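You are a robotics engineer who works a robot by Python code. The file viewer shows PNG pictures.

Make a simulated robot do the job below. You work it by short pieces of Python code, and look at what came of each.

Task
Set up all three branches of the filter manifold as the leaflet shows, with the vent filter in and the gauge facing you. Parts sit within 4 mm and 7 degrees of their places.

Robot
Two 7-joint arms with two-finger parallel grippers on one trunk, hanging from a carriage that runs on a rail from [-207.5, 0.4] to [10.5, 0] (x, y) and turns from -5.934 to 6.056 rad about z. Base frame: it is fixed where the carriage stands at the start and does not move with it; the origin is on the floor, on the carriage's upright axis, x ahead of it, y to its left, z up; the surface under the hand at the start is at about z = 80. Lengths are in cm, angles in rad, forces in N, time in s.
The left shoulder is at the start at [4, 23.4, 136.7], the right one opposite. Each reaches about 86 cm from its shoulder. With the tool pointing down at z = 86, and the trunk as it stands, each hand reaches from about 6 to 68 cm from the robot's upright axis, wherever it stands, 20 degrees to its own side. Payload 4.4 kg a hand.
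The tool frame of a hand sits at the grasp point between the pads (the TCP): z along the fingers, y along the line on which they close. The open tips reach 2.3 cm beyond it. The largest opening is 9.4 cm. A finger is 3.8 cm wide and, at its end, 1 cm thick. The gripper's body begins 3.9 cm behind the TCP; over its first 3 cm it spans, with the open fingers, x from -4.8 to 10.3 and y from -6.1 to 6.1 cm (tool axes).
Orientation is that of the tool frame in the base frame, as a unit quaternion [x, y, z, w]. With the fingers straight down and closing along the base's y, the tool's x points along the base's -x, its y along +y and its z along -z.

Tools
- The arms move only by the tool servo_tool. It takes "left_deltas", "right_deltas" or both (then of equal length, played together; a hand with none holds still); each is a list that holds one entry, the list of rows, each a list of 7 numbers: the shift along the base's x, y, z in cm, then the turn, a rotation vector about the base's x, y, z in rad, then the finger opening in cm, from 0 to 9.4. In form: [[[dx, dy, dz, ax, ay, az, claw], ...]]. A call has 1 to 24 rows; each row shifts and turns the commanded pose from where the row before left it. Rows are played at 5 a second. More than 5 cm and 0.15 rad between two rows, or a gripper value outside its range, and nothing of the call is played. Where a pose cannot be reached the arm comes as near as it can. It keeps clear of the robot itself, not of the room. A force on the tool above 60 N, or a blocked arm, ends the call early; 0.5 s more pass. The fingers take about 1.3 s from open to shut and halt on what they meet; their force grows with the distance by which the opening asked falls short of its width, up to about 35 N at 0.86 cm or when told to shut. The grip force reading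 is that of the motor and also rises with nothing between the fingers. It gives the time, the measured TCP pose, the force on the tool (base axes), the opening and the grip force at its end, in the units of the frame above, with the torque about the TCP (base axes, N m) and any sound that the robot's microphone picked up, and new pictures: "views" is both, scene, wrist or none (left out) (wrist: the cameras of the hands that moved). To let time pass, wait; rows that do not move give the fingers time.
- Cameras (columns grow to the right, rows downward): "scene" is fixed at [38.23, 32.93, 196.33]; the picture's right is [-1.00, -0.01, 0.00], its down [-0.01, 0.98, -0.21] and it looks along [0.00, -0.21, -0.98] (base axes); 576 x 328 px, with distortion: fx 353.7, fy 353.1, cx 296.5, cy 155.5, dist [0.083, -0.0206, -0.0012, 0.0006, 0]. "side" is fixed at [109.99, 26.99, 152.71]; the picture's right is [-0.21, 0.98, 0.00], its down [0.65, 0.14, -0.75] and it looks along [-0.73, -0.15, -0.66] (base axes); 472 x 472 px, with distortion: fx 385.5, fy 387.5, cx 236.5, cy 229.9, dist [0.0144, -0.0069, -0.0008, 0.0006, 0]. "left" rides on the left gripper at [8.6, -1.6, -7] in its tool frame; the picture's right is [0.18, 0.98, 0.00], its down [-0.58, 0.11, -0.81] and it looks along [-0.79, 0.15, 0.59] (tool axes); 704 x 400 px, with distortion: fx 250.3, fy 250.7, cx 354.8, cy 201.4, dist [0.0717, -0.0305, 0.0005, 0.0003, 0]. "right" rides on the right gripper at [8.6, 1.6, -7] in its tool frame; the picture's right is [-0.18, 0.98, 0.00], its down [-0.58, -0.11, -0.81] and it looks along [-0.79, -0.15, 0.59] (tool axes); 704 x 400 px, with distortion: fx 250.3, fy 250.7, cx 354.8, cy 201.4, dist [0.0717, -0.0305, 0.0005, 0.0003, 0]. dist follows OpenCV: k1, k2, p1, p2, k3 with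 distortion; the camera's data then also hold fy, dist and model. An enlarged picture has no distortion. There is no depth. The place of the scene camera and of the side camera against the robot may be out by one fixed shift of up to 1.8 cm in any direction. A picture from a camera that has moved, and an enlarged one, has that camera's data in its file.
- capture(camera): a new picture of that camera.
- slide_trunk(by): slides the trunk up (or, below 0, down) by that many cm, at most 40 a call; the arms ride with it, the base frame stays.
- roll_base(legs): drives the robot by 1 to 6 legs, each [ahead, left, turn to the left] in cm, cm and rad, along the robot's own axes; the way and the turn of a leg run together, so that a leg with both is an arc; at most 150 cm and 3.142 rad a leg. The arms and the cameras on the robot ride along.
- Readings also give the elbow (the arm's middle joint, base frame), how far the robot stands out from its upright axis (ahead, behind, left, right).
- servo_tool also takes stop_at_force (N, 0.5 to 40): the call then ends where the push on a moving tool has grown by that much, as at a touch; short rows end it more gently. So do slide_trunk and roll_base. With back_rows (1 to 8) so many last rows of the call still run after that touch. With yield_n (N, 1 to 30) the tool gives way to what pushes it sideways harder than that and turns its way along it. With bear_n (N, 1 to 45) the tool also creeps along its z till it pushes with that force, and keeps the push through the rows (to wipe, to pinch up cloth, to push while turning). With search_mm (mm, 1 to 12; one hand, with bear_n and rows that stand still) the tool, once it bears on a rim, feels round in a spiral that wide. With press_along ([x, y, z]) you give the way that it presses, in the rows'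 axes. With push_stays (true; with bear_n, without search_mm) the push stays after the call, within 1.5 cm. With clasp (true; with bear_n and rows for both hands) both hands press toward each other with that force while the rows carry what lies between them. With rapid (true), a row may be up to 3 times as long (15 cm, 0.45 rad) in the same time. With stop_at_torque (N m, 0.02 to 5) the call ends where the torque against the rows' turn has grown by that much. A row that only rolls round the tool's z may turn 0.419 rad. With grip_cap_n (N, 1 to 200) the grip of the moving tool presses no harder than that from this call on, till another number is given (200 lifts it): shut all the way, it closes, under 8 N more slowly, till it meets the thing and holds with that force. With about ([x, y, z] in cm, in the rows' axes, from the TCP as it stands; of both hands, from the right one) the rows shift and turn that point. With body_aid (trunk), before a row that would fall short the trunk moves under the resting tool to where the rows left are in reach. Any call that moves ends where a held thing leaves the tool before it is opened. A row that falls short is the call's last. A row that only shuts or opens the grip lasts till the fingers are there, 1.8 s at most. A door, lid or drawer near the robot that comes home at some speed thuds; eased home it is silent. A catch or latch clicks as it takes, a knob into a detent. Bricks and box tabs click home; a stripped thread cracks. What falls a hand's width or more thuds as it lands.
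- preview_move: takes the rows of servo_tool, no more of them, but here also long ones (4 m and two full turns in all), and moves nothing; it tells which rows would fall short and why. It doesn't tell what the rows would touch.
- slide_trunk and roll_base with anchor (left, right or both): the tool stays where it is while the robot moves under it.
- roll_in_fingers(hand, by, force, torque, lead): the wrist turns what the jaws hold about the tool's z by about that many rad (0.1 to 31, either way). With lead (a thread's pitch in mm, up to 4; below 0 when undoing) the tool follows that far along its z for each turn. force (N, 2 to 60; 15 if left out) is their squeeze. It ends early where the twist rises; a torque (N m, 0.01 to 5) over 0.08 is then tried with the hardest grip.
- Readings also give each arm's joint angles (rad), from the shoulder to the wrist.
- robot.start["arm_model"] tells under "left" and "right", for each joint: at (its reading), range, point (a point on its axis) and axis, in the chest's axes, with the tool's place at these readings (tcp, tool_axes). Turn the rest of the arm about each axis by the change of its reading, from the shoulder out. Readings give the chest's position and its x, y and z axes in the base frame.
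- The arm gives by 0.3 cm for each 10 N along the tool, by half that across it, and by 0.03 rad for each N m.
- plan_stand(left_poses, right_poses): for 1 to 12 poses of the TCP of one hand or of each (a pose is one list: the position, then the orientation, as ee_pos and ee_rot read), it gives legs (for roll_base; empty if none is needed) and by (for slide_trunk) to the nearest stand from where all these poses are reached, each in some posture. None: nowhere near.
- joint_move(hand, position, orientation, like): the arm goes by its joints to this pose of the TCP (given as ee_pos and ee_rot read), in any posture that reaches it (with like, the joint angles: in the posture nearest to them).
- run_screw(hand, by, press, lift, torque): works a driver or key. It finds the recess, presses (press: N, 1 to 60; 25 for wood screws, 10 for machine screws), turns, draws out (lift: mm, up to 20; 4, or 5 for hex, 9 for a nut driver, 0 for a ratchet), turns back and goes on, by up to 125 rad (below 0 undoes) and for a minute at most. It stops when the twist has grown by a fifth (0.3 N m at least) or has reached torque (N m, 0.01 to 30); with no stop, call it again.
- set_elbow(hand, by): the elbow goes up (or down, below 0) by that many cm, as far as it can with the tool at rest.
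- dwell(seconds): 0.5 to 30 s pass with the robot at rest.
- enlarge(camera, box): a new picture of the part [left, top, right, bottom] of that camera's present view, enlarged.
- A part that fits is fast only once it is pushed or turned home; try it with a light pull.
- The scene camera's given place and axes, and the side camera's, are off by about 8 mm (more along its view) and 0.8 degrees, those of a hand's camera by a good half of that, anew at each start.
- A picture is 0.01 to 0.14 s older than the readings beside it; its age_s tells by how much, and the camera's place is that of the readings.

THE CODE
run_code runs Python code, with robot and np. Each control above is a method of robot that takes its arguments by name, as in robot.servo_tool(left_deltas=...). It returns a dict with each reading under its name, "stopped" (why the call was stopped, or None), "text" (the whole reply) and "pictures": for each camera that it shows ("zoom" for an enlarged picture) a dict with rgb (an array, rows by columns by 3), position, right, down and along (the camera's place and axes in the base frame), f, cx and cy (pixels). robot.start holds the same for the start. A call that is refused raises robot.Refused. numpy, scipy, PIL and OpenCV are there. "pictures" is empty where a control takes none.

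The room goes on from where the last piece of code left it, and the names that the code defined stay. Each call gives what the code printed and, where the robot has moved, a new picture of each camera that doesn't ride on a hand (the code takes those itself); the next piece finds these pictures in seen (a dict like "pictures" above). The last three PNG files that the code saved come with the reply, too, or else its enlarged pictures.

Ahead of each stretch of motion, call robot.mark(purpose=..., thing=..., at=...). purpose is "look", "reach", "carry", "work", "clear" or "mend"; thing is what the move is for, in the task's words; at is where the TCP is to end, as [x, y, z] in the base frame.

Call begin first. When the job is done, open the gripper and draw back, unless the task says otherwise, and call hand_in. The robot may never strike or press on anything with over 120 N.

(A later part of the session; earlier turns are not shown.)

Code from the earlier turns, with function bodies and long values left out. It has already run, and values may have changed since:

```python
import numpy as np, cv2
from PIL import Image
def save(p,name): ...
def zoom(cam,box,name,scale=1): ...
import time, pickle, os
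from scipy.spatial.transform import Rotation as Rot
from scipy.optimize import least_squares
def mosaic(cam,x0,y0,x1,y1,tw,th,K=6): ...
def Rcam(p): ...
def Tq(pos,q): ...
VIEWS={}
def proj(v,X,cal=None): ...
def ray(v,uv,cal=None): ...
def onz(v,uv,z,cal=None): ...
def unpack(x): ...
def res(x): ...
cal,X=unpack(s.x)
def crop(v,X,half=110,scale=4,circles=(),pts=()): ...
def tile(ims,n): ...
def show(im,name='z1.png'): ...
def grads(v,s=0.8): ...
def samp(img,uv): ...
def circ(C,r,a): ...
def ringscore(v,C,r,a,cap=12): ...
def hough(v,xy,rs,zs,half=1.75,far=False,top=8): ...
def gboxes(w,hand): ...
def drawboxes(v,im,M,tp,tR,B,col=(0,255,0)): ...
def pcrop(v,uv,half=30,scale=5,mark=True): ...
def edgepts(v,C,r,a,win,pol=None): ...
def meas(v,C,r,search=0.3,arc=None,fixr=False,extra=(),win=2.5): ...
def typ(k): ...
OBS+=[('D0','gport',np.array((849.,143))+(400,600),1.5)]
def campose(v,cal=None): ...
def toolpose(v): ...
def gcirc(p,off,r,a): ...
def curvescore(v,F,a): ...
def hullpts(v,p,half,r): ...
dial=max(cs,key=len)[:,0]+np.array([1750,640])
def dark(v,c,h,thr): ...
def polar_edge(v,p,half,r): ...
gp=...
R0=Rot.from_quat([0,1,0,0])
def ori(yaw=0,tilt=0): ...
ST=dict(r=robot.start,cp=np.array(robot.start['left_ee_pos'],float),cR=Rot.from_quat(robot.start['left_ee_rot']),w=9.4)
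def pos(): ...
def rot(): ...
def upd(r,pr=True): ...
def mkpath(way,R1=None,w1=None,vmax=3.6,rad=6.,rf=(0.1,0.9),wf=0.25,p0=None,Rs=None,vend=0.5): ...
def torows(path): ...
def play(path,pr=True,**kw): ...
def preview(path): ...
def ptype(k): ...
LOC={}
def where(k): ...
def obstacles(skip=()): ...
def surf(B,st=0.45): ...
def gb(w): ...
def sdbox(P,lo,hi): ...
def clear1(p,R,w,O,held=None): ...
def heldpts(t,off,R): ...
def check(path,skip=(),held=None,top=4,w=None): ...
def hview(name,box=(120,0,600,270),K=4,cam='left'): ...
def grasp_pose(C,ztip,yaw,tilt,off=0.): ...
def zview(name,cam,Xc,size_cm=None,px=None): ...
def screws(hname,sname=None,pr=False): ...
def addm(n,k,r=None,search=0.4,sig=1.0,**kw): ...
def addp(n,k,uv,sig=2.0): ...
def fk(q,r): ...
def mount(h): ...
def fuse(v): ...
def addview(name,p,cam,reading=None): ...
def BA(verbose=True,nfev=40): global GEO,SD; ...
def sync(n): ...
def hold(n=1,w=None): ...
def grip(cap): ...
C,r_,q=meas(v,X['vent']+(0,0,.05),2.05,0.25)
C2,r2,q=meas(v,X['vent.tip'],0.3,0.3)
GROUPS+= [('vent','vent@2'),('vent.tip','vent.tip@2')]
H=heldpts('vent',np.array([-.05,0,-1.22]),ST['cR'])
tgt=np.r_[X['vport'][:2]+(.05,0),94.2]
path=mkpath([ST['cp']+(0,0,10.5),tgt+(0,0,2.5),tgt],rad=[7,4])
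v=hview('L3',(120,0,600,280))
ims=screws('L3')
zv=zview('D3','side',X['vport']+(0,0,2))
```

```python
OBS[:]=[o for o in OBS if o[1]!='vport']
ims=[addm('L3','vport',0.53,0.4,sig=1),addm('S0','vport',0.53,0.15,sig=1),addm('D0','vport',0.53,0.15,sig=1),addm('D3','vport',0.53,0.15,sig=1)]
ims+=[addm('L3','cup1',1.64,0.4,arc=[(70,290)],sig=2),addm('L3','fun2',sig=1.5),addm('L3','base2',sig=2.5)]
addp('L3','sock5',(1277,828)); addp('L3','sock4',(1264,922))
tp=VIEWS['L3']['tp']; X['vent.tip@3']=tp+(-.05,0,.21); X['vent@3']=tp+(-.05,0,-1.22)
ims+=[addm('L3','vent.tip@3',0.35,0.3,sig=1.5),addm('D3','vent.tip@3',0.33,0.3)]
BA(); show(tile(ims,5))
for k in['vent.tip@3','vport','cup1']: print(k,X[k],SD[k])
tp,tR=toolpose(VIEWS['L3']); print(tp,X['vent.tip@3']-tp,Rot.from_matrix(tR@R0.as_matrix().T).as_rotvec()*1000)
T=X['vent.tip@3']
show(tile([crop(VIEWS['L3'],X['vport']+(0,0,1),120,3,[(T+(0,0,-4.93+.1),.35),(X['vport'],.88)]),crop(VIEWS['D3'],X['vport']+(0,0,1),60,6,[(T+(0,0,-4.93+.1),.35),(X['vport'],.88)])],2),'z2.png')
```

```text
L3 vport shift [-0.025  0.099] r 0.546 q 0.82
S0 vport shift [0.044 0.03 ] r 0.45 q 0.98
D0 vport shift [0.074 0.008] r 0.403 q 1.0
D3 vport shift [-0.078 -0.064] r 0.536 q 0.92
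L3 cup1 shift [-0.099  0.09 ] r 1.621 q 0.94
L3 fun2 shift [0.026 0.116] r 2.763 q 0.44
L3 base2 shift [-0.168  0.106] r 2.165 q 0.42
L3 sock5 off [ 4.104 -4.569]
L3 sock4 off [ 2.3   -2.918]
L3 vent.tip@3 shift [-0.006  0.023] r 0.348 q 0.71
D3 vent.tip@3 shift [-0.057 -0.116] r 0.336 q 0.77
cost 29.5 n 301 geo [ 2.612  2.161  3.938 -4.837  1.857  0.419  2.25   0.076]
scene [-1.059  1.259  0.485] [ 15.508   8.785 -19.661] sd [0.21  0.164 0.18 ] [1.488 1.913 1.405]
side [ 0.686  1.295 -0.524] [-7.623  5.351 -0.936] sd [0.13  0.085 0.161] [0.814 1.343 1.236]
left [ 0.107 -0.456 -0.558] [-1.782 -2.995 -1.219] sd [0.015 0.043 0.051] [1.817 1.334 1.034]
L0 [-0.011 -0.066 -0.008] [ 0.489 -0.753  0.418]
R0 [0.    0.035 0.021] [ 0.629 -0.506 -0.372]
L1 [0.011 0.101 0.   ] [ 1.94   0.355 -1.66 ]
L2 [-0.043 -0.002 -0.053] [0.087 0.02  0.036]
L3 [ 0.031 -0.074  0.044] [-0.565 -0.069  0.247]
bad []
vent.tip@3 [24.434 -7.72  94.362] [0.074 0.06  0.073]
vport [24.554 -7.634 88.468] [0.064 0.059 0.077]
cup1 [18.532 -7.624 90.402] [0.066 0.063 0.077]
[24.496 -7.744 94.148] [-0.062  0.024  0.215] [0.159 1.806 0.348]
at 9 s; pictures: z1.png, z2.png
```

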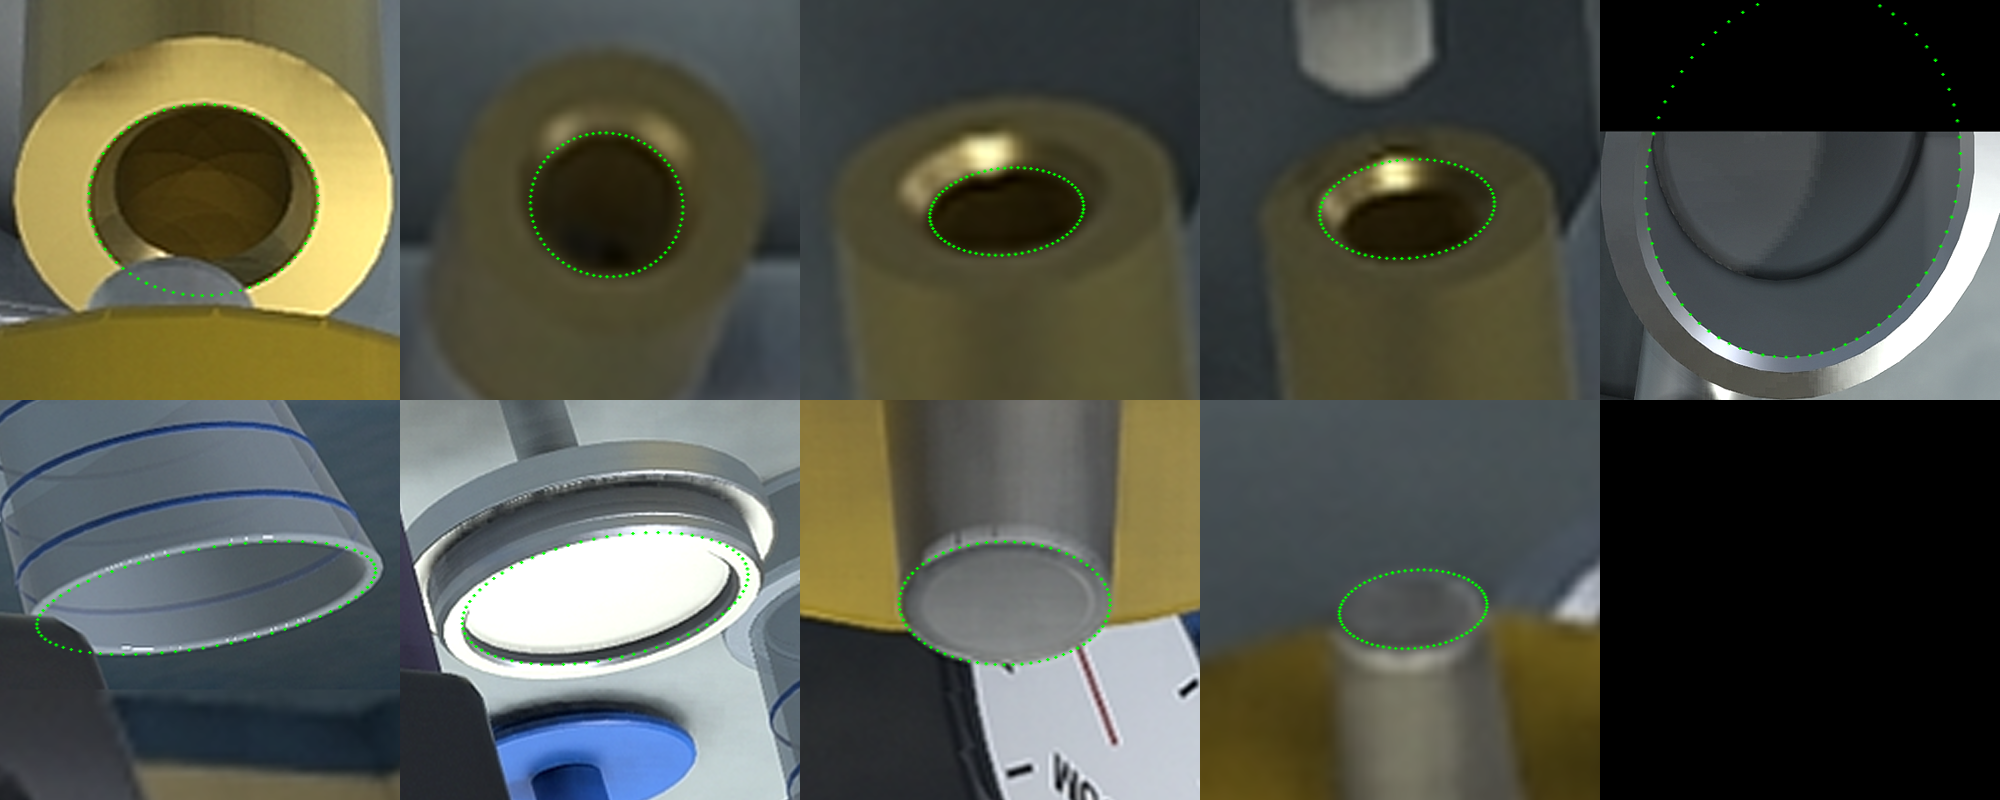

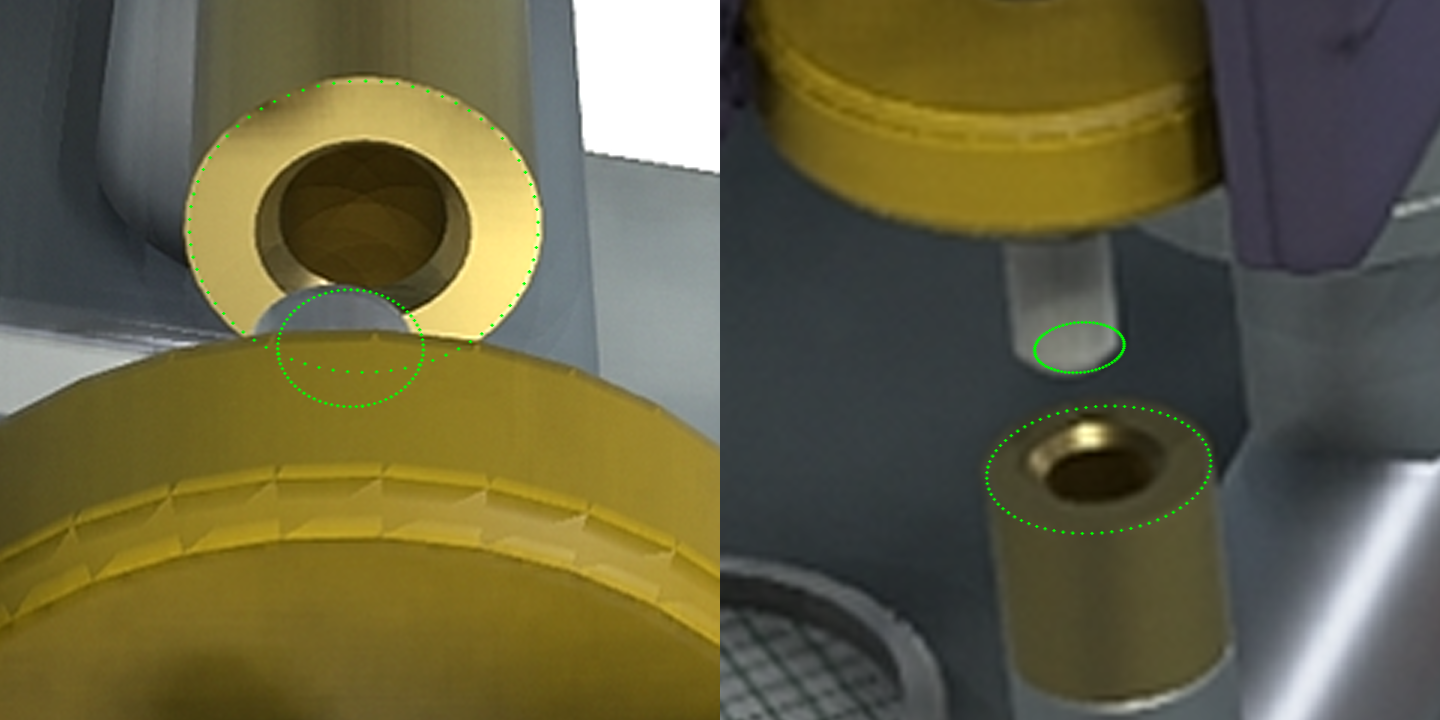

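```python
OBS[:]=[o for o in OBS if not(o[1]=='vport' and o[0] in('S0','D0'))]
path=mkpath([ST['cp']+(0.09,0.14,-0.75)],vmax=0.5); play(path)
v=hview('L4',(260,60,450,260)); print(v['dd'],v['tp']); ims=screws('L4')
ims=[addm('L4','vport',0.9,0.2,arc=[(-110,110)],fixr=True,sig=1.5)]
BA(False); tp,tR=toolpose(v); print(tp,ST['cp'],X['vport'])
T=tp+(-.06,-.055,-4.62)
show(tile([crop(VIEWS['L4'],X['vport']+(0,0,.5),120,3,[(T,.4),(X['vport'],.9)]),crop(VIEWS['D_L4'],X['vport']+(0,0,1),60,6,[(T,.4),(X['vport'],.9)])]+ims,3),'z2.png')
```

```text
t 9.9 pos [24.59 -7.51 93.48] err [-0.08   0.013  0.03 ] roterr(mrad) [0. 2. 2.] F [0.3, -0.2, -0.5] T [0.03, 0.0, 0.03] w 4.25 g 18.3 stop None
    ["left joints allow a turn about the tool's z of: [5.411, -2.094]"]
L4 camera in tool [ 8.6 -1.6 -7. ] rot [ 0.  0. -0.]
(array([0.083, 0.044, 0.01 ]), array([-2.272, -1.291, -0.83 ])) [24.632 -7.488 93.485]
screw -2 [-1.75  0.5 ] 2.15
screw 1 [-1.75  0.75] 2.58
screw 2 [-2.    0.25] 2.68
L4 vport shift [-0.074  0.019] r 0.9 q 1.0
[24.682 -7.52  93.493] [24.67  -7.523 93.45 ] [24.506 -7.641 88.505]
at 10 s; pictures: scene, side
```

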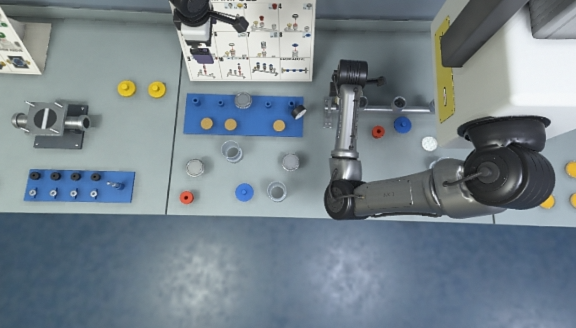

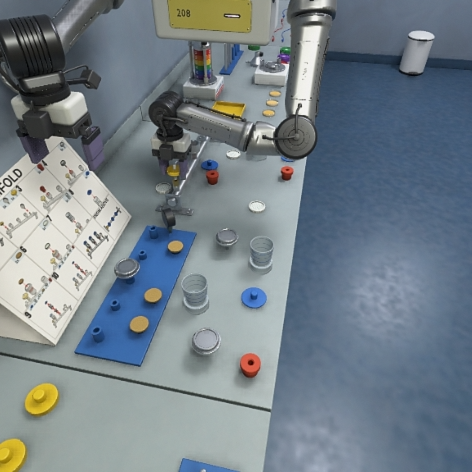

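```python
_n=[0]
def show(im,name=None):
    _n[0]+=1; Image.fromarray(np.ascontiguousarray(im)).save(f'v{_n[0]:04d}.png')
show(tile([crop(VIEWS['L4'],X['vport']+(0,0,.5),120,3,[(T,.4),(X['vport'],.9)]),crop(VIEWS['D_L4'],X['vport']+(0,0,1),60,6,[(T,.4),(X['vport'],.9)])]+ims,3))
```

```text
at 10 s; pictures: none, as the robot has not moved
```

```python
print(os.getcwd(),len(os.listdir('.')),[f for f in os.listdir('.') if not f[0].isdigit()], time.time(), os.path.getmtime('v0001.png'))
show(tile([crop(VIEWS['L4'],X['vport']+(0,0,.5),120,3,[(T,.4),(X['vport'],.9)]),crop(VIEWS['D_L4'],X['vport']+(0,0,1),60,6,[(T,.4),(X['vport'],.9)])],2))
```

```text
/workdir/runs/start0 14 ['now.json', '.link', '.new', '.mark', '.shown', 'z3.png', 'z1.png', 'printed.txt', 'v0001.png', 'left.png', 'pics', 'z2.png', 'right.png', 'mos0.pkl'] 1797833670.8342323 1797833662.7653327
at 10 s; pictures: v0002.png
```

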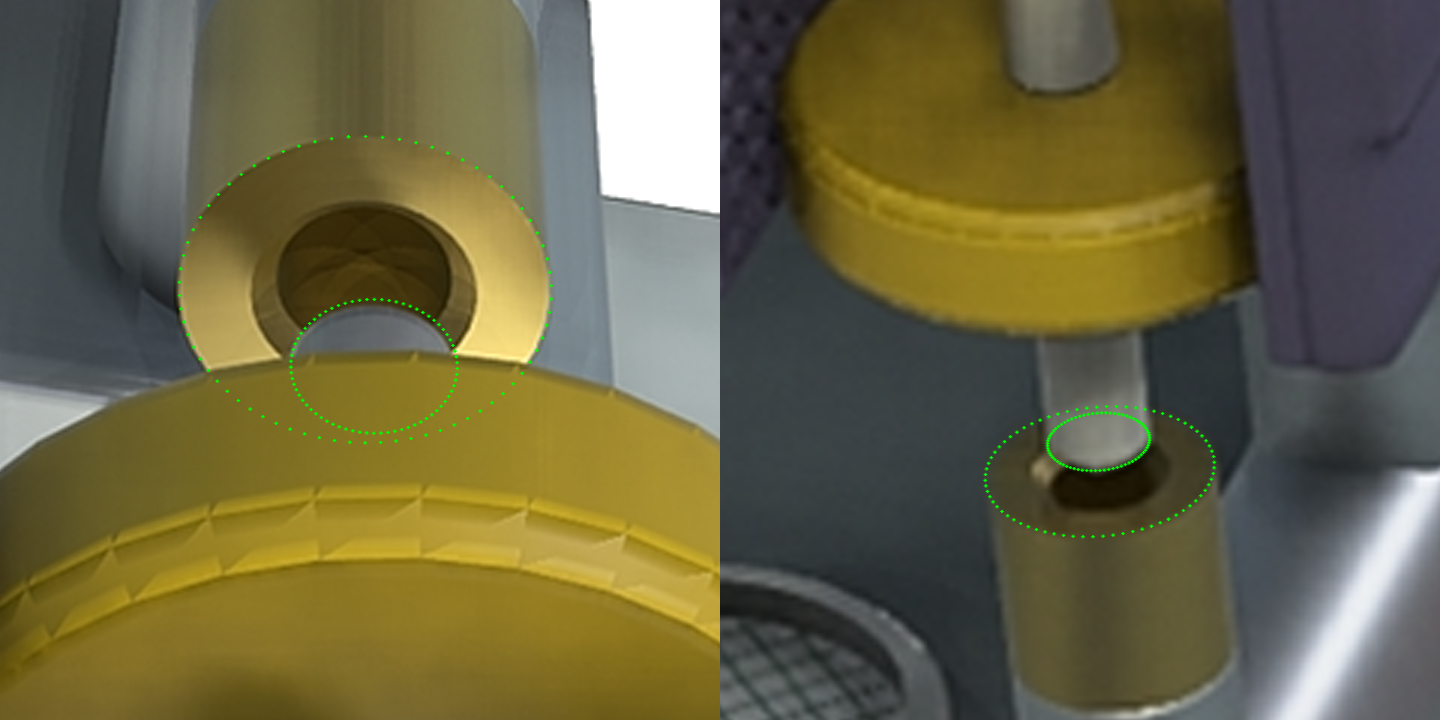

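```python
def line(d,step,R=None):
    d=np.array(d,float); n=max(1,int(np.ceil(np.linalg.norm(d)/step))); return [(ST['cp']+d*(i+1)/n,ST['cR'],ST['w']) for i in range(n)]
def down(first,dz,step,F,**kw):
    """from the present pose over `first` straight down by dz, ending at a force"""
    first=np.array(first,float); n0=max(1,int(np.ceil(np.linalg.norm(first-ST['cp'])/0.45))); n=int(np.ceil(dz/step))
    path=[(ST['cp']+(first-ST['cp'])*(i+1)/n0,ST['cR'],ST['w']) for i in range(n0)]+[(first-(0,0,dz*(i+1)/n),ST['cR'],ST['w']) for i in range(n)]
    r=play(path,stop_at_force=F,**kw)
    if r['stopped']: ST['cp']=np.r_[first[:2],pos()[2]]
    return r
robot.mark(purpose='work',thing='push the vent filter into its port',at=[24.57,-7.58,91.6])
r=down((24.57,-7.585,93.28),2.3,0.2,7)
```

```text
t 12.9 pos [24.66 -7.62 91.73] err [ 0.09  -0.035  0.75 ] roterr(mrad) [6. 2. 0.] F [0.7, 0.0, 0.0] T [0.33, 0.01, -0.05] w 4.25 g 18.7 stop stopped in row 13 (left hand): the force on the tool changed by as much as was asked; the commanded pose now lies on the row's line, as far along as the tool got
    ["left joints allow a turn about the tool's z of: [5.411, -2.094]", 'heard: snap', "stopped in row 13 (left hand): the force on the tool changed by as much as was asked; the commanded pose now lies on the row's line, as far along as the tool got"]
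at 13 s; pictures: scene, side
```

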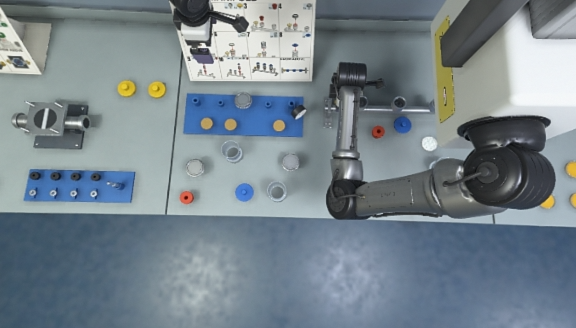

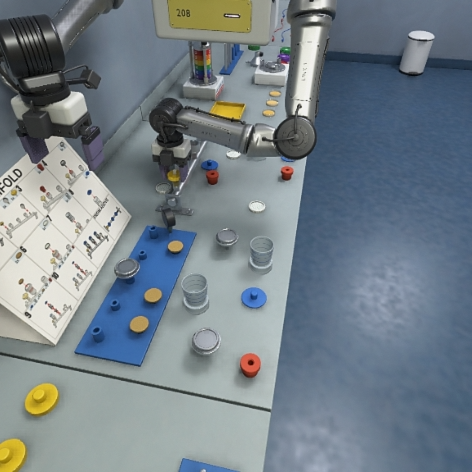

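```python
def pull(dz=0.15,F=4):
    r=play(line((0,0,dz),dz/2)+[(ST['cp']+(0,0,dz),ST['cR'],ST['w'])]*2,stop_at_force=F); return r
robot.mark(purpose='work',thing='light pull on the vent filter',at=[24.57,-7.58,91.9])
r=pull(0.2,4)
zv=zview('tmp','side',X['vport']+(0,0,2)); show(cv2.resize(zv['rgb'],None,fx=2,fy=2,interpolation=cv2.INTER_CUBIC))
```

```text
t 14.2 pos [24.66 -7.61 91.73] err [ 0.09  -0.025 -0.2  ] roterr(mrad) [2. 4. 0.] F [0.5, -0.8, 1.0] T [0.12, 0.06, -0.02] w 4.25 g 18.5 stop stopped in row 4 (left hand): the force on the tool changed by as much as was asked; the commanded pose now lies on the row's line, as far along as the tool got
    ["left joints allow a turn about the tool's z of: [5.411, -2.094]", "stopped in row 4 (left hand): the force on the tool changed by as much as was asked; the commanded pose now lies on the row's line, as far along as the tool got"]
at 14 s; pictures: scene, side, v0003.png
```

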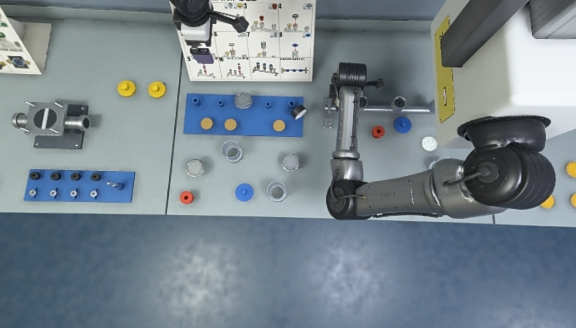

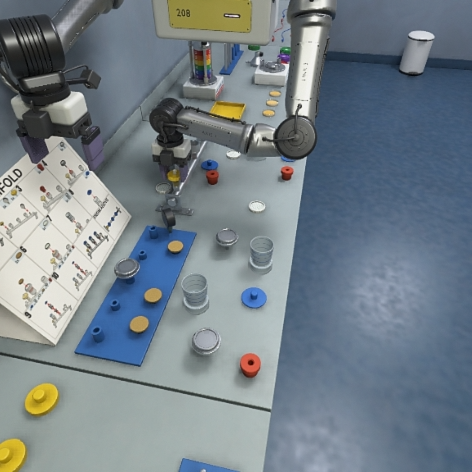

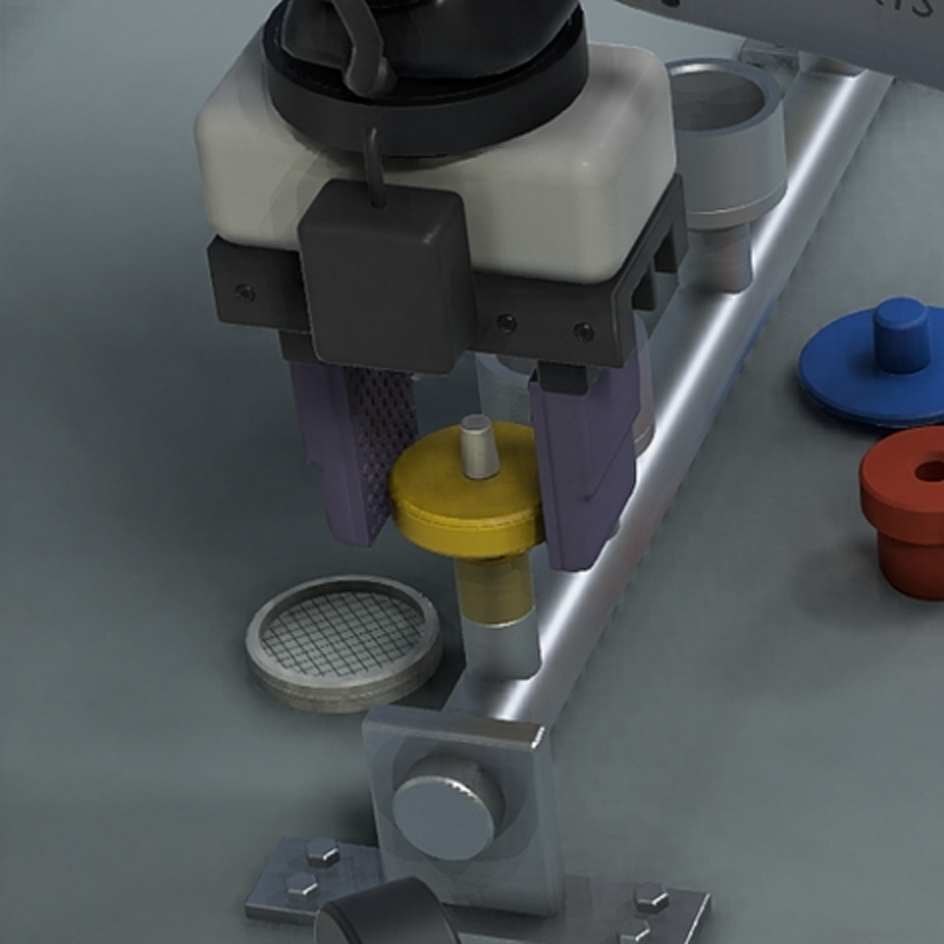

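```python
LOC['vent']=np.r_[X['vport'][:2],90.5]
def fitgauge(gp,views,dialv=()):
    for it in range(3):
        E={n:polar_edge(VIEWS[n],gp,gp[4],gp[5]) for n in views}
        def f(x):
            r=[]
            for n,e in E.items():
                h=hullpts(VIEWS[n],x,x[4],x[5]); r+=[cv2.pointPolygonTest(h,(float(u),float(w)),True) for u,w in e]
            for n,dl in dialv:
                h=cv2.convexHull(proj(VIEWS[n],gcirc(x,x[4],x[6],np.linspace(0,6.28,90))).astype(np.float32)); r+=[cv2.pointPolygonTest(h,(float(u),float(w)),True) for u,w in dl]
            return np.array(r)
        gp=least_squares(f,gp,loss='cauchy',diff_step=1e-4,x_scale=[1,1,1,.3,1,1,1]).x
    return gp
gp[1]-=.1; gp[2]-=.33
gp=fitgauge(gp,['S0','D0'],[('S0',dial)]); print(gp,np.degrees(gp[3])); X['gauge']=gp[:3].copy()
gy=np.degrees(gp[3])-90
def release(w): return play(hold(1,w))
robot.mark(purpose='clear',thing='vent filter',at=[24.6,-7.6,96.5])
release(5.4)
hv=np.r_[gp[:2],93.0]
path=mkpath([ST['cp']+(0,0,5.5),hv+(0,0,4),hv],ori(gy),4.0,rad=[2.5,4],rf=(0.2,0.9),wf=0.4,vmax=3)
print(len(path),check(path),preview(path))
robot.mark(purpose='reach',thing='gauge',at=[float(hv[0]),float(hv[1]),86.8])
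play(path)
v=hview('L5',(120,0,600,280)); print(v['dd']); show(v['rgb'][0:1150,450:2400])
```

```text
[38.13  -5.346 86.076  2.279  1.096  2.458  2.18 ] 130.57327686383465
t 14.9 pos [24.66 -7.61 91.73] err [0. 0. 0.] roterr(mrad) [2. 4. 0.] F [-0.3, 0.1, -0.1] T [0.03, 0.02, -0.02] w 5.41 g 0.1 stop None
    ["left joints allow a turn about the tool's z of: [5.411, -2.094]"]
12 [('vent', 0.47), ('gauge', 2.12), ('vport', 2.23), ('cup1', 2.88)] every row is in reach
t 17.6 pos [38.01 -5.43 92.98] err [-0.12  -0.084 -0.02 ] roterr(mrad) [2.365 5.139 4.956] F [-0.2, -0.2, 0.2] T [0.01, -0.02, 0.02] w 4.04 g 0.0 stop None
    ["left joints allow a turn about the tool's z of: [5.411, -1.571]"]
L5 camera in tool [ 8.6 -1.6 -7. ] rot [-0.  0. -0.]
(array([ 0.072,  0.141, -0.109]), array([1.843, 1.885, 1.015]))
at 18 s; pictures: scene, side, v0004.png
```

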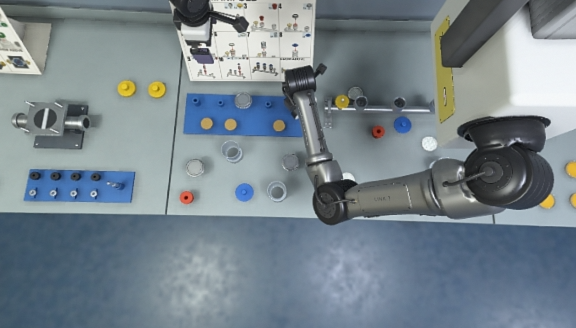

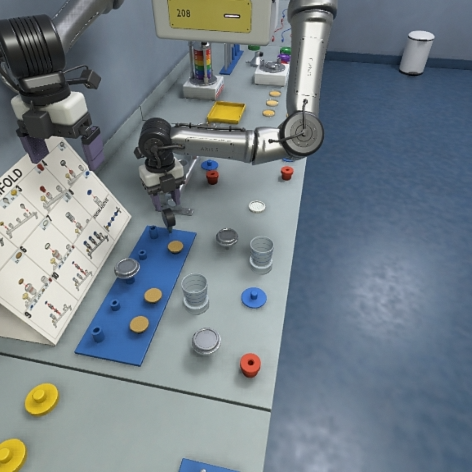

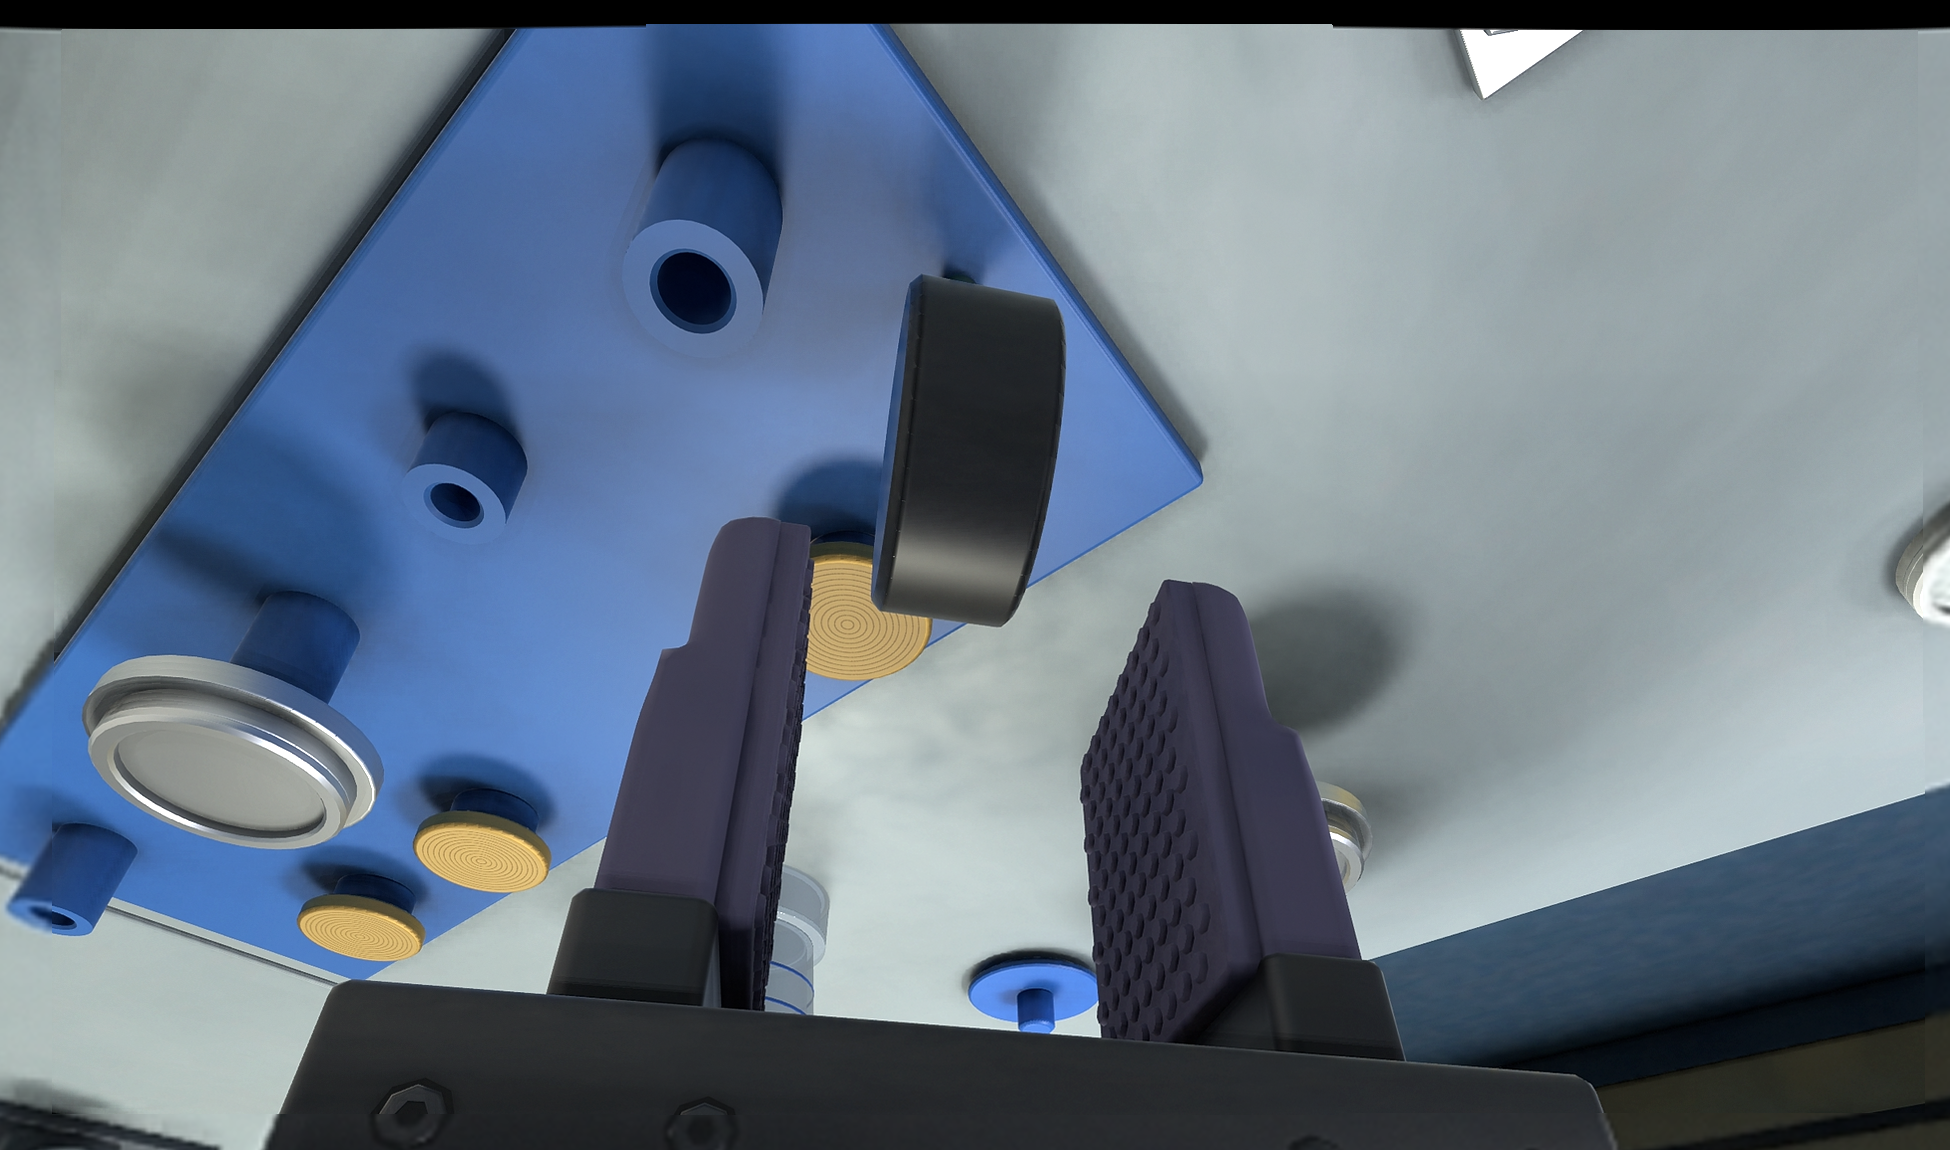

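```python
def play(path,pr=True,**kw):
    for i in range(0,len(path),24):
        seg=path[i:i+24]; p0=ST['cp'].copy(); r=robot.servo_tool(left_deltas=[torows(seg)],**kw)
        ST['cp'],ST['cR'],ST['w']=seg[-1][0].copy(),seg[-1][1],seg[-1][2]
        if r['stopped']:
            ST['r']=r; P=np.array([p0]+[s[0] for s in seg]); Q=np.concatenate([np.linspace(a,b,30) for a,b in zip(P[:-1],P[1:])])
            j=np.linalg.norm(Q-pos(),axis=1).argmin(); ST['cp']=Q[j].copy(); ST['cR']=seg[j//30][1]
        ST['r']=r
        if pr:
            ex=[l for l in r['text'].split('\n') if not l.startswith(('t:','left_','right_','trunk travel','robot x','stands out','chest','left joints','stopped in row'))]
            print('t',r['t'],'pos',pos(),'err',pos()-ST['cp'],'rerr',np.round((rot()*ST['cR'].inv()).as_rotvec()*1000),'F',r['left_contact_force'],'T',r['left_wrist_torque'],'w',r['left_width'],'g',r['left_gripper_force'],'elb',r['left_elbow'],'STOP '+r['stopped'][:110] if r['stopped'] else '',ex or '')
        if r['stopped']: return r
    return r
def down(first,dz,step,F,**kw):
    first=np.array(first,float); n0=max(1,int(np.ceil(np.linalg.norm(first-ST['cp'])/0.45))); n=int(np.ceil(dz/step))
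    path=[(ST['cp']+(first-ST['cp'])*(i+1)/n0,ST['cR'],ST['w']) for i in range(n0)]+[(first-(0,0,dz*(i+1)/n),ST['cR'],ST['w']) for i in range(n)]
    return play(path,stop_at_force=F,**kw)
ST['cp']+=(-.09,.025,0); ST['cR']=Rot.from_rotvec([.002,.004,.003])*ST['cR']
ims=[addm('L5','sock5',1.1,0.3,sig=1.5),addm('L5','sock4',0.55,0.3,sig=1.5),addm('L5','baseM',sig=2.5),addm('L5','fritA',sig=1.5),addm('L5','fritB',sig=1.5),addm('L5','fritC',1.9,sig=2,fixr=True,arc=[(90,200)]),addm('L5','lid1',sig=2)]
addp('L5','m3',(1649,481),4)
BA(); show(tile(ims,4))
gp=fitgauge(gp,['S0','D0','L5'],[('S0',dial)]); print(gp,np.degrees(gp[3]),toolpose(VIEWS['L5'])[0],ST['cp'])
a=np.linspace(0,6.28,40); show(crop(VIEWS['L5'],gp[:3],230,2,pts=list(gcirc(gp,gp[4],gp[5],a))+list(gcirc(gp,-gp[4],gp[5],a))))
```

```text
L5 sock5 shift [0.1   0.009] r 1.101 q 0.84
L5 sock4 shift [0.132 0.005] r 0.574 q 0.87
L5 baseM shift [-0.022  0.033] r 2.136 q 0.48
L5 fritA shift [0.011 0.046] r 1.908 q 0.71
L5 fritB shift [-0.003  0.028] r 1.916 q 0.71
L5 fritC shift [0.067 0.015] r 1.9 q 0.55
L5 lid1 shift [-0.114 -0.129] r 2.935 q 0.57
L5 m3 off [-4.852  1.665]
cost 30.6 n 321 geo [ 2.623  2.161  3.938 -4.839  1.86   0.42   2.25   0.08 ]
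scene [-0.993  1.288  0.477] [ 15.634   8.145 -19.515] sd [0.203 0.161 0.173] [1.456 1.808 1.321]
side [ 0.698  1.293 -0.544] [-7.766  5.35  -0.8  ] sd [0.126 0.084 0.155] [0.786 1.262 1.168]
left [ 0.112 -0.467 -0.566] [-2.676 -3.356 -1.145] sd [0.014 0.041 0.049] [1.598 1.272 0.989]
R0 [-0.004  0.046  0.024] [ 0.527 -0.418 -0.423]
L1 [ 0.014  0.116 -0.003] [ 1.795  0.477 -1.192]
L2 [-0.041  0.012 -0.057] [0.021 0.027 0.061]
L3 [ 0.029 -0.07   0.04 ] [-1.088 -0.239  0.581]
L4 [ 0.065 -0.034  0.006] [ 0.589  0.137 -0.234]
L5 [-0.056 -0.01   0.004] [ 0.562 -0.147 -1.331]
bad []
[38.127 -5.333 86.101  2.272  1.1    2.487  2.178] 130.17356526106045 [37.989 -5.37  92.929] [38.04  -5.321 93.   ]
at 18 s; pictures: v0005.png, v0006.png
```

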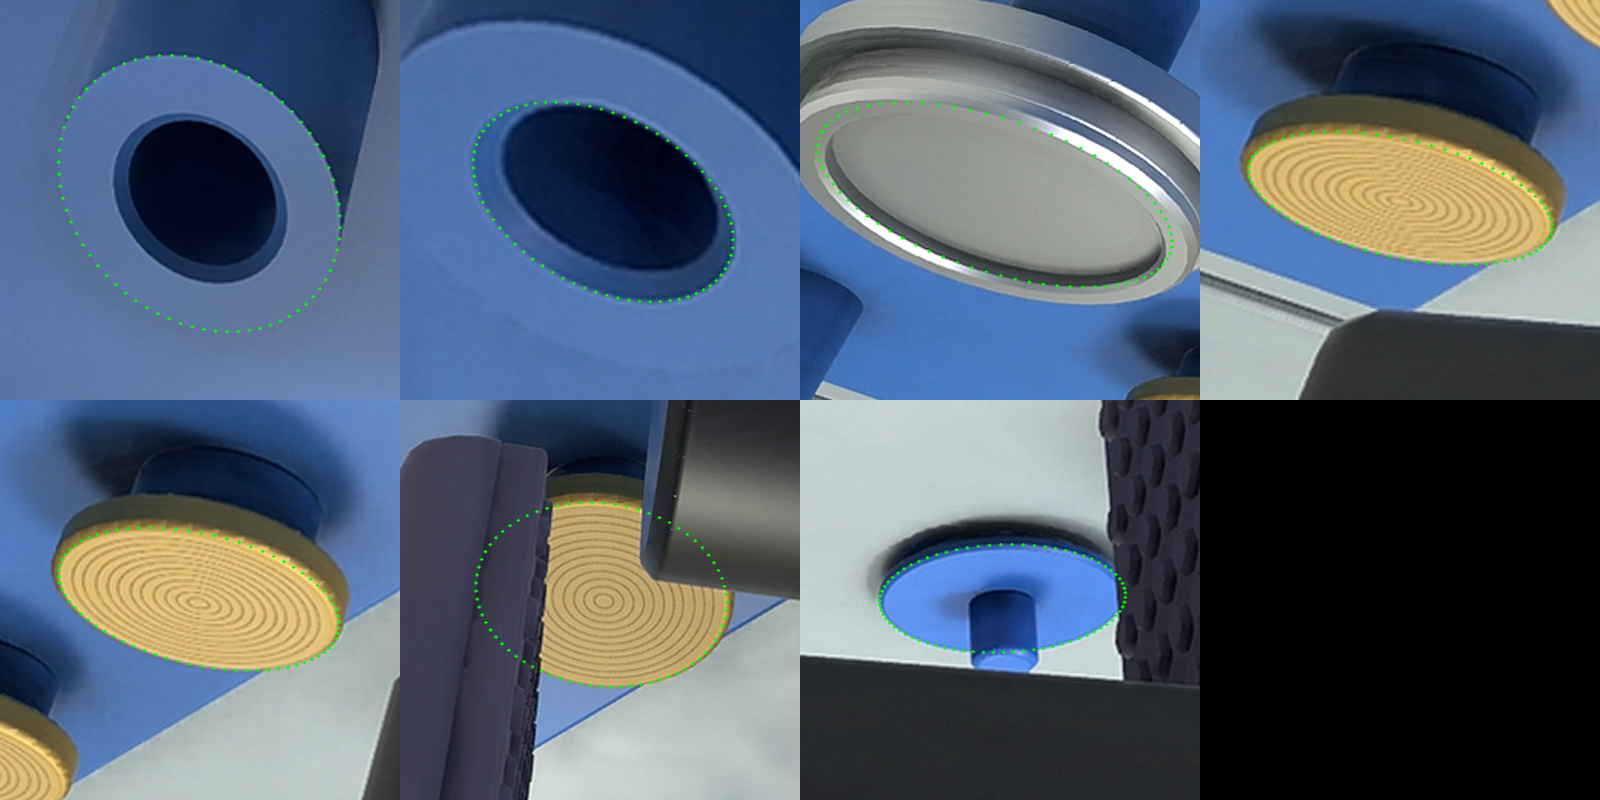

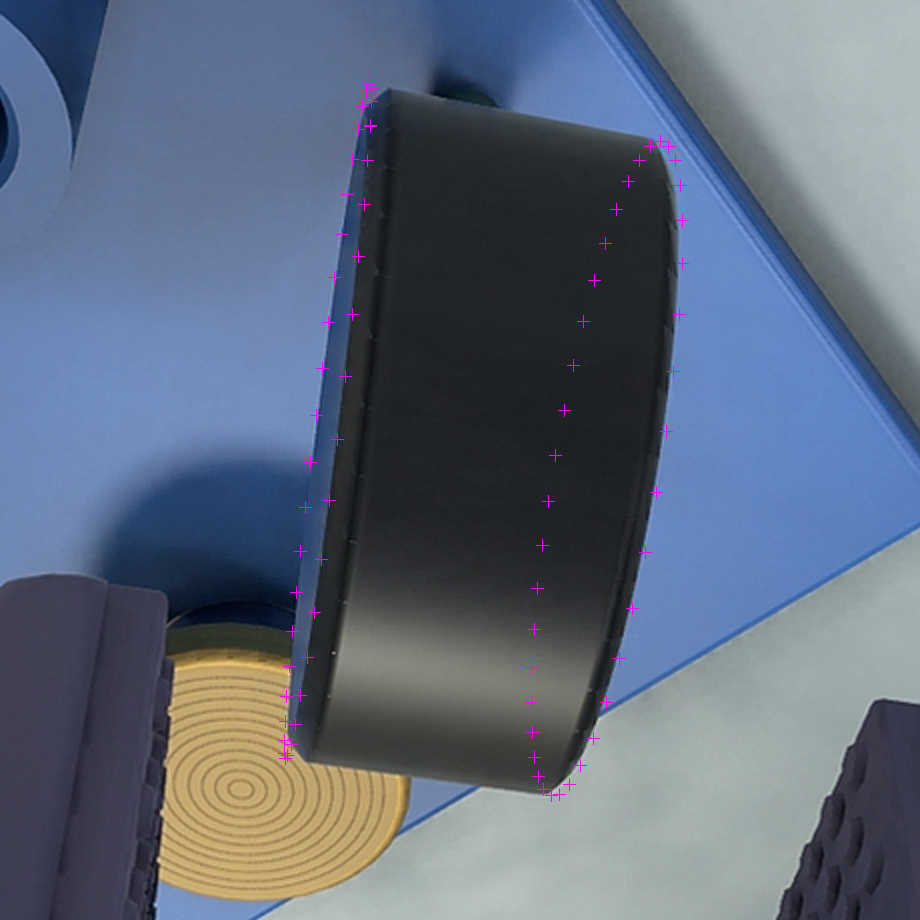

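```python
gy=np.degrees(gp[3])-90
path=mkpath([np.r_[gp[:2],86.8]],ori(gy),3.3,vmax=2.0,wf=0.0); print(check(path,skip=('gauge',)))
play(path); grip(25)
for bx in(-12,-16,-22):
    tgt=np.r_[X['gport'][:2],96.0]-(bx,0,0)
    pth=mkpath([ST['cp']+(0,0,13),tgt+(0,0,3),tgt,tgt-(0,0,3)],ori(0)); print(bx,preview(pth))
zv=zview('D6','side',gp[:3]); v=hview('L6',(260,60,450,260)); print(v['dd'],v['tp'])
show(tile([cv2.resize(zv['rgb'],None,fx=2,fy=2,interpolation=cv2.INTER_CUBIC),v['rgb'][200:1144,950:1894]],2))
```

```text
[('sock5', 1.0), ('fritC', 3.89), ('tube', 4.97), ('vent', 5.29)]
t 19.3 pos [38.1  -5.35 86.66] err [-0.027 -0.017 -0.14 ] rerr [2. 7. 3.] F [0.2, -0.6, 0.1] T [0.02, -0.02, -0.01] w 3.33 g 0.1 elb [26.74, 24.97, 106.56]  
t 20.2 pos [38.1  -5.3  86.65] err [-0.027  0.033 -0.15 ] rerr [ 3. -3. -3.] F [0.4, -0.3, 0.1] T [0.01, 0.01, -0.02] w 2.14 g 23.6 elb [26.63, 24.99, 106.35]  
-12 every row is in reach
-16 every row is in reach
-22 every row is in reach
L6 camera in tool [ 8.6 -1.6 -7. ] rot [-0.  0. -0.]
(array([0.026, 0.177, 0.078]), array([ 0.722,  2.811, -0.475])) [38.113 -5.211 86.689]
at 20 s; pictures: scene, side, v0007.png
```

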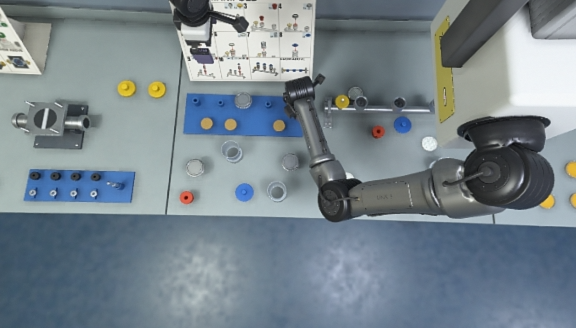

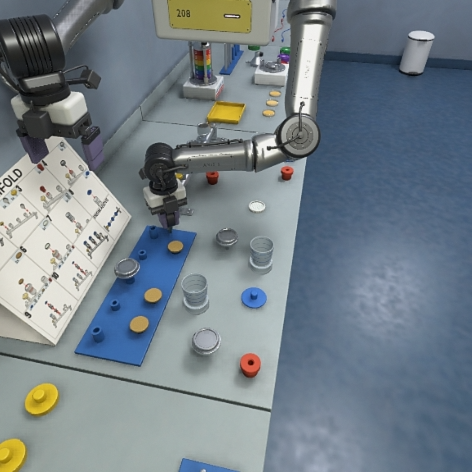

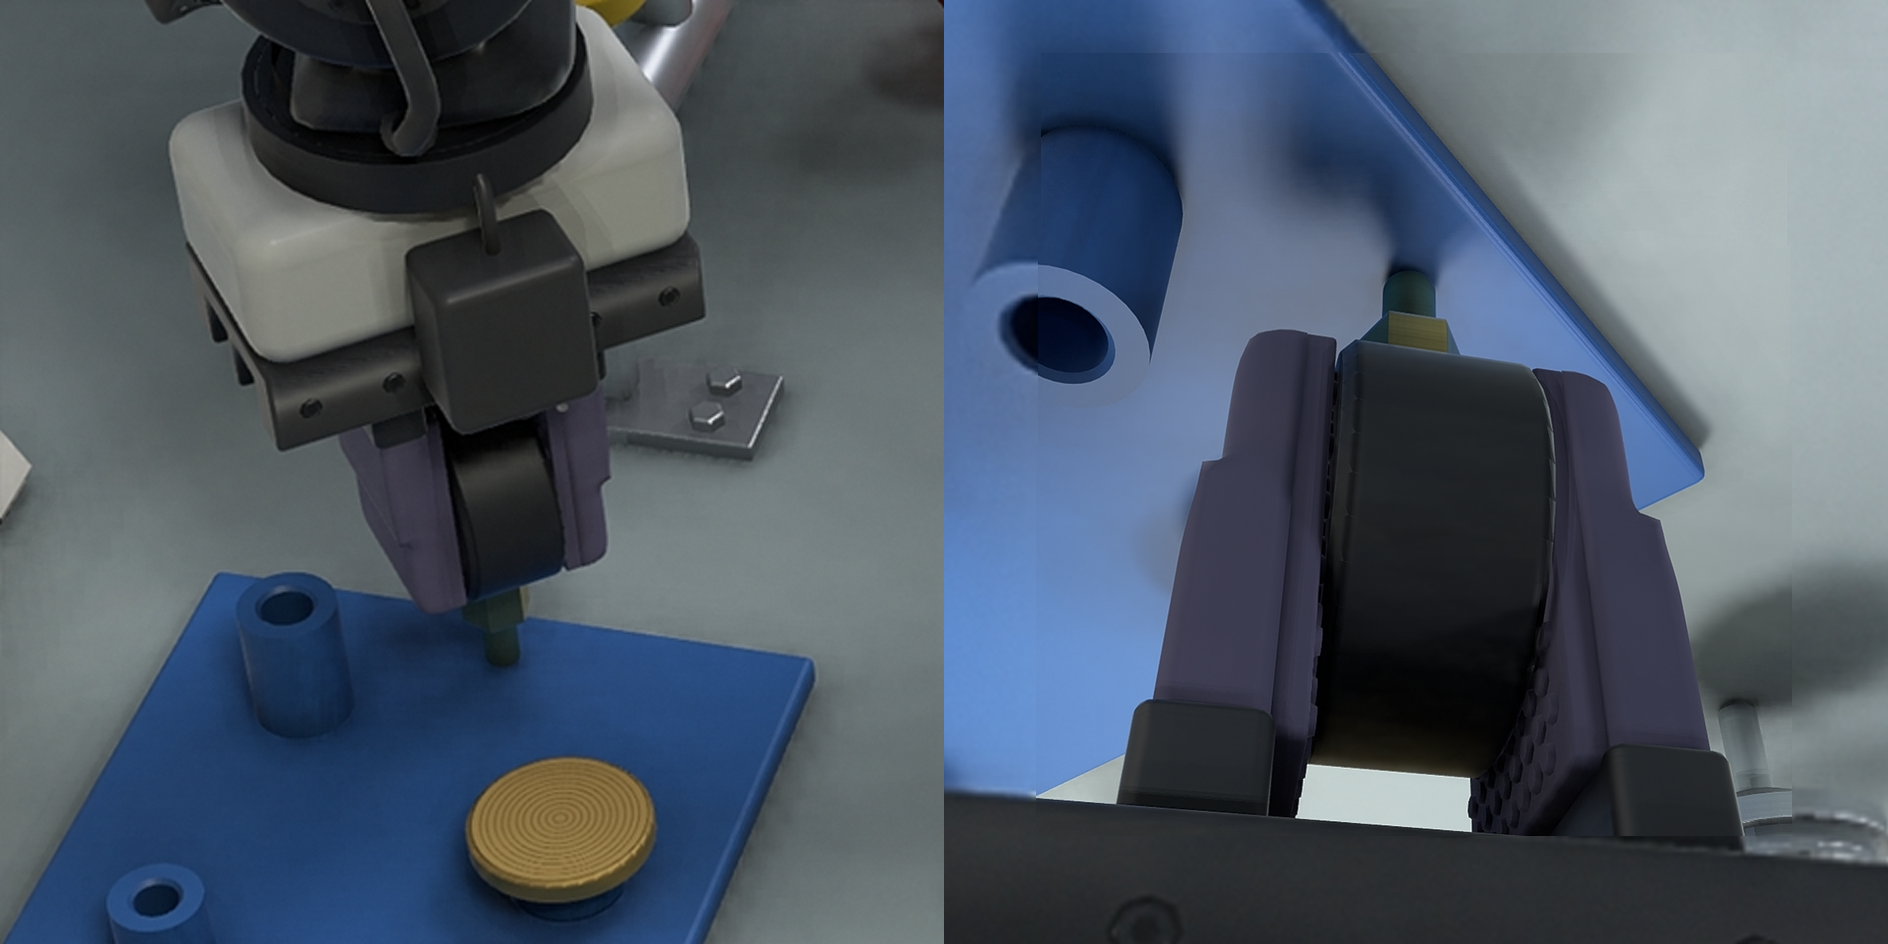

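```python
X['gstem@6']=np.r_[gp[:2],80.72]
ims=[addm('L6','sock5',1.1,0.3,sig=2),addm('L6','gstem@6',0.38,0.25,arc=[(-80,80)],fixr=True,sig=2),addm('D6','gstem@6',0.38,0.2,arc=[(-80,80)],fixr=True,sig=1)]
addp('L6','m3',(1700+6,479+200),4); screws('L6')
BA(False); tp,tR=toolpose(VIEWS['L6']); GST=tR.T@(X['gstem@6']-tp); print(tp,ST['cp'],X['gstem@6'],SD['gstem@6'],'stem in tool',GST); show(tile(ims,3))
def roll(dx):
    r0=ST['r']; r=robot.roll_base(legs=[[float(dx),0,0]])
    c0,c1=np.array(r0['chest position']),np.array(r['chest position']); A0,A1=np.array(r0['chest axes']).T,np.array(r['chest axes']).T
    dR=Rot.from_matrix(A1@A0.T); d=c1-c0; d[2]=0
    ST['cp']=c0+d+dR.apply(ST['cp']-c0); ST['cR']=dR*ST['cR']; ST['r']=r
    print('roll: t',r['t'],'robot',r['robot x, y, heading'],'chest',c1,'turn',dR.as_rotvec()*1000,'pos',pos(),'err',pos()-ST['cp'],'w',r['left_width'],r['stopped'],[l for l in r['text'].split('\n') if 'heard' in l]); return r
def bx(): return ST['r']['chest position'][0]
ST['cp'][2]-=0.1
LOC['gauge']=None; H=heldpts('gauge',gp[:3]-ST['cp'],ST['cR'])
tgt=np.r_[X['gport'][:2]+(12,0),99.3]
path=mkpath([ST['cp']+(0,0,13),tgt+(12,0,.5),tgt],ori(0),rad=[6,6],rf=(0.15,0.7)); print(len(path),check(path,held=H,w=2.2),preview(path))
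```

```text
L6 sock5 shift [0.032 0.077] r 1.109 q 0.55
L6 gstem@6 shift [0.017 0.106] r 0.38 q 0.54
D6 gstem@6 shift [-0.132 -0.052] r 0.38 q 1.0
L6 m3 off [-0.112  5.929]
screw -2 [-2.5  0.5] 4.43
screw 1 [4.  0.5] 2.29
screw 2 [-2.25  0.75] 3.94
[38.115 -5.263 86.661] [38.127 -5.333 86.8  ] [38.086 -5.34  80.812] [0.054 0.051 0.077] stem in tool [ 0.091 -0.053  5.849]
17 [('sock5', 1.03), ('vent', 1.7), ('cup2', 2.85), ('cup1', 3.17)] every row is in reach
at 20 s; pictures: scene, side, v0008.png
```

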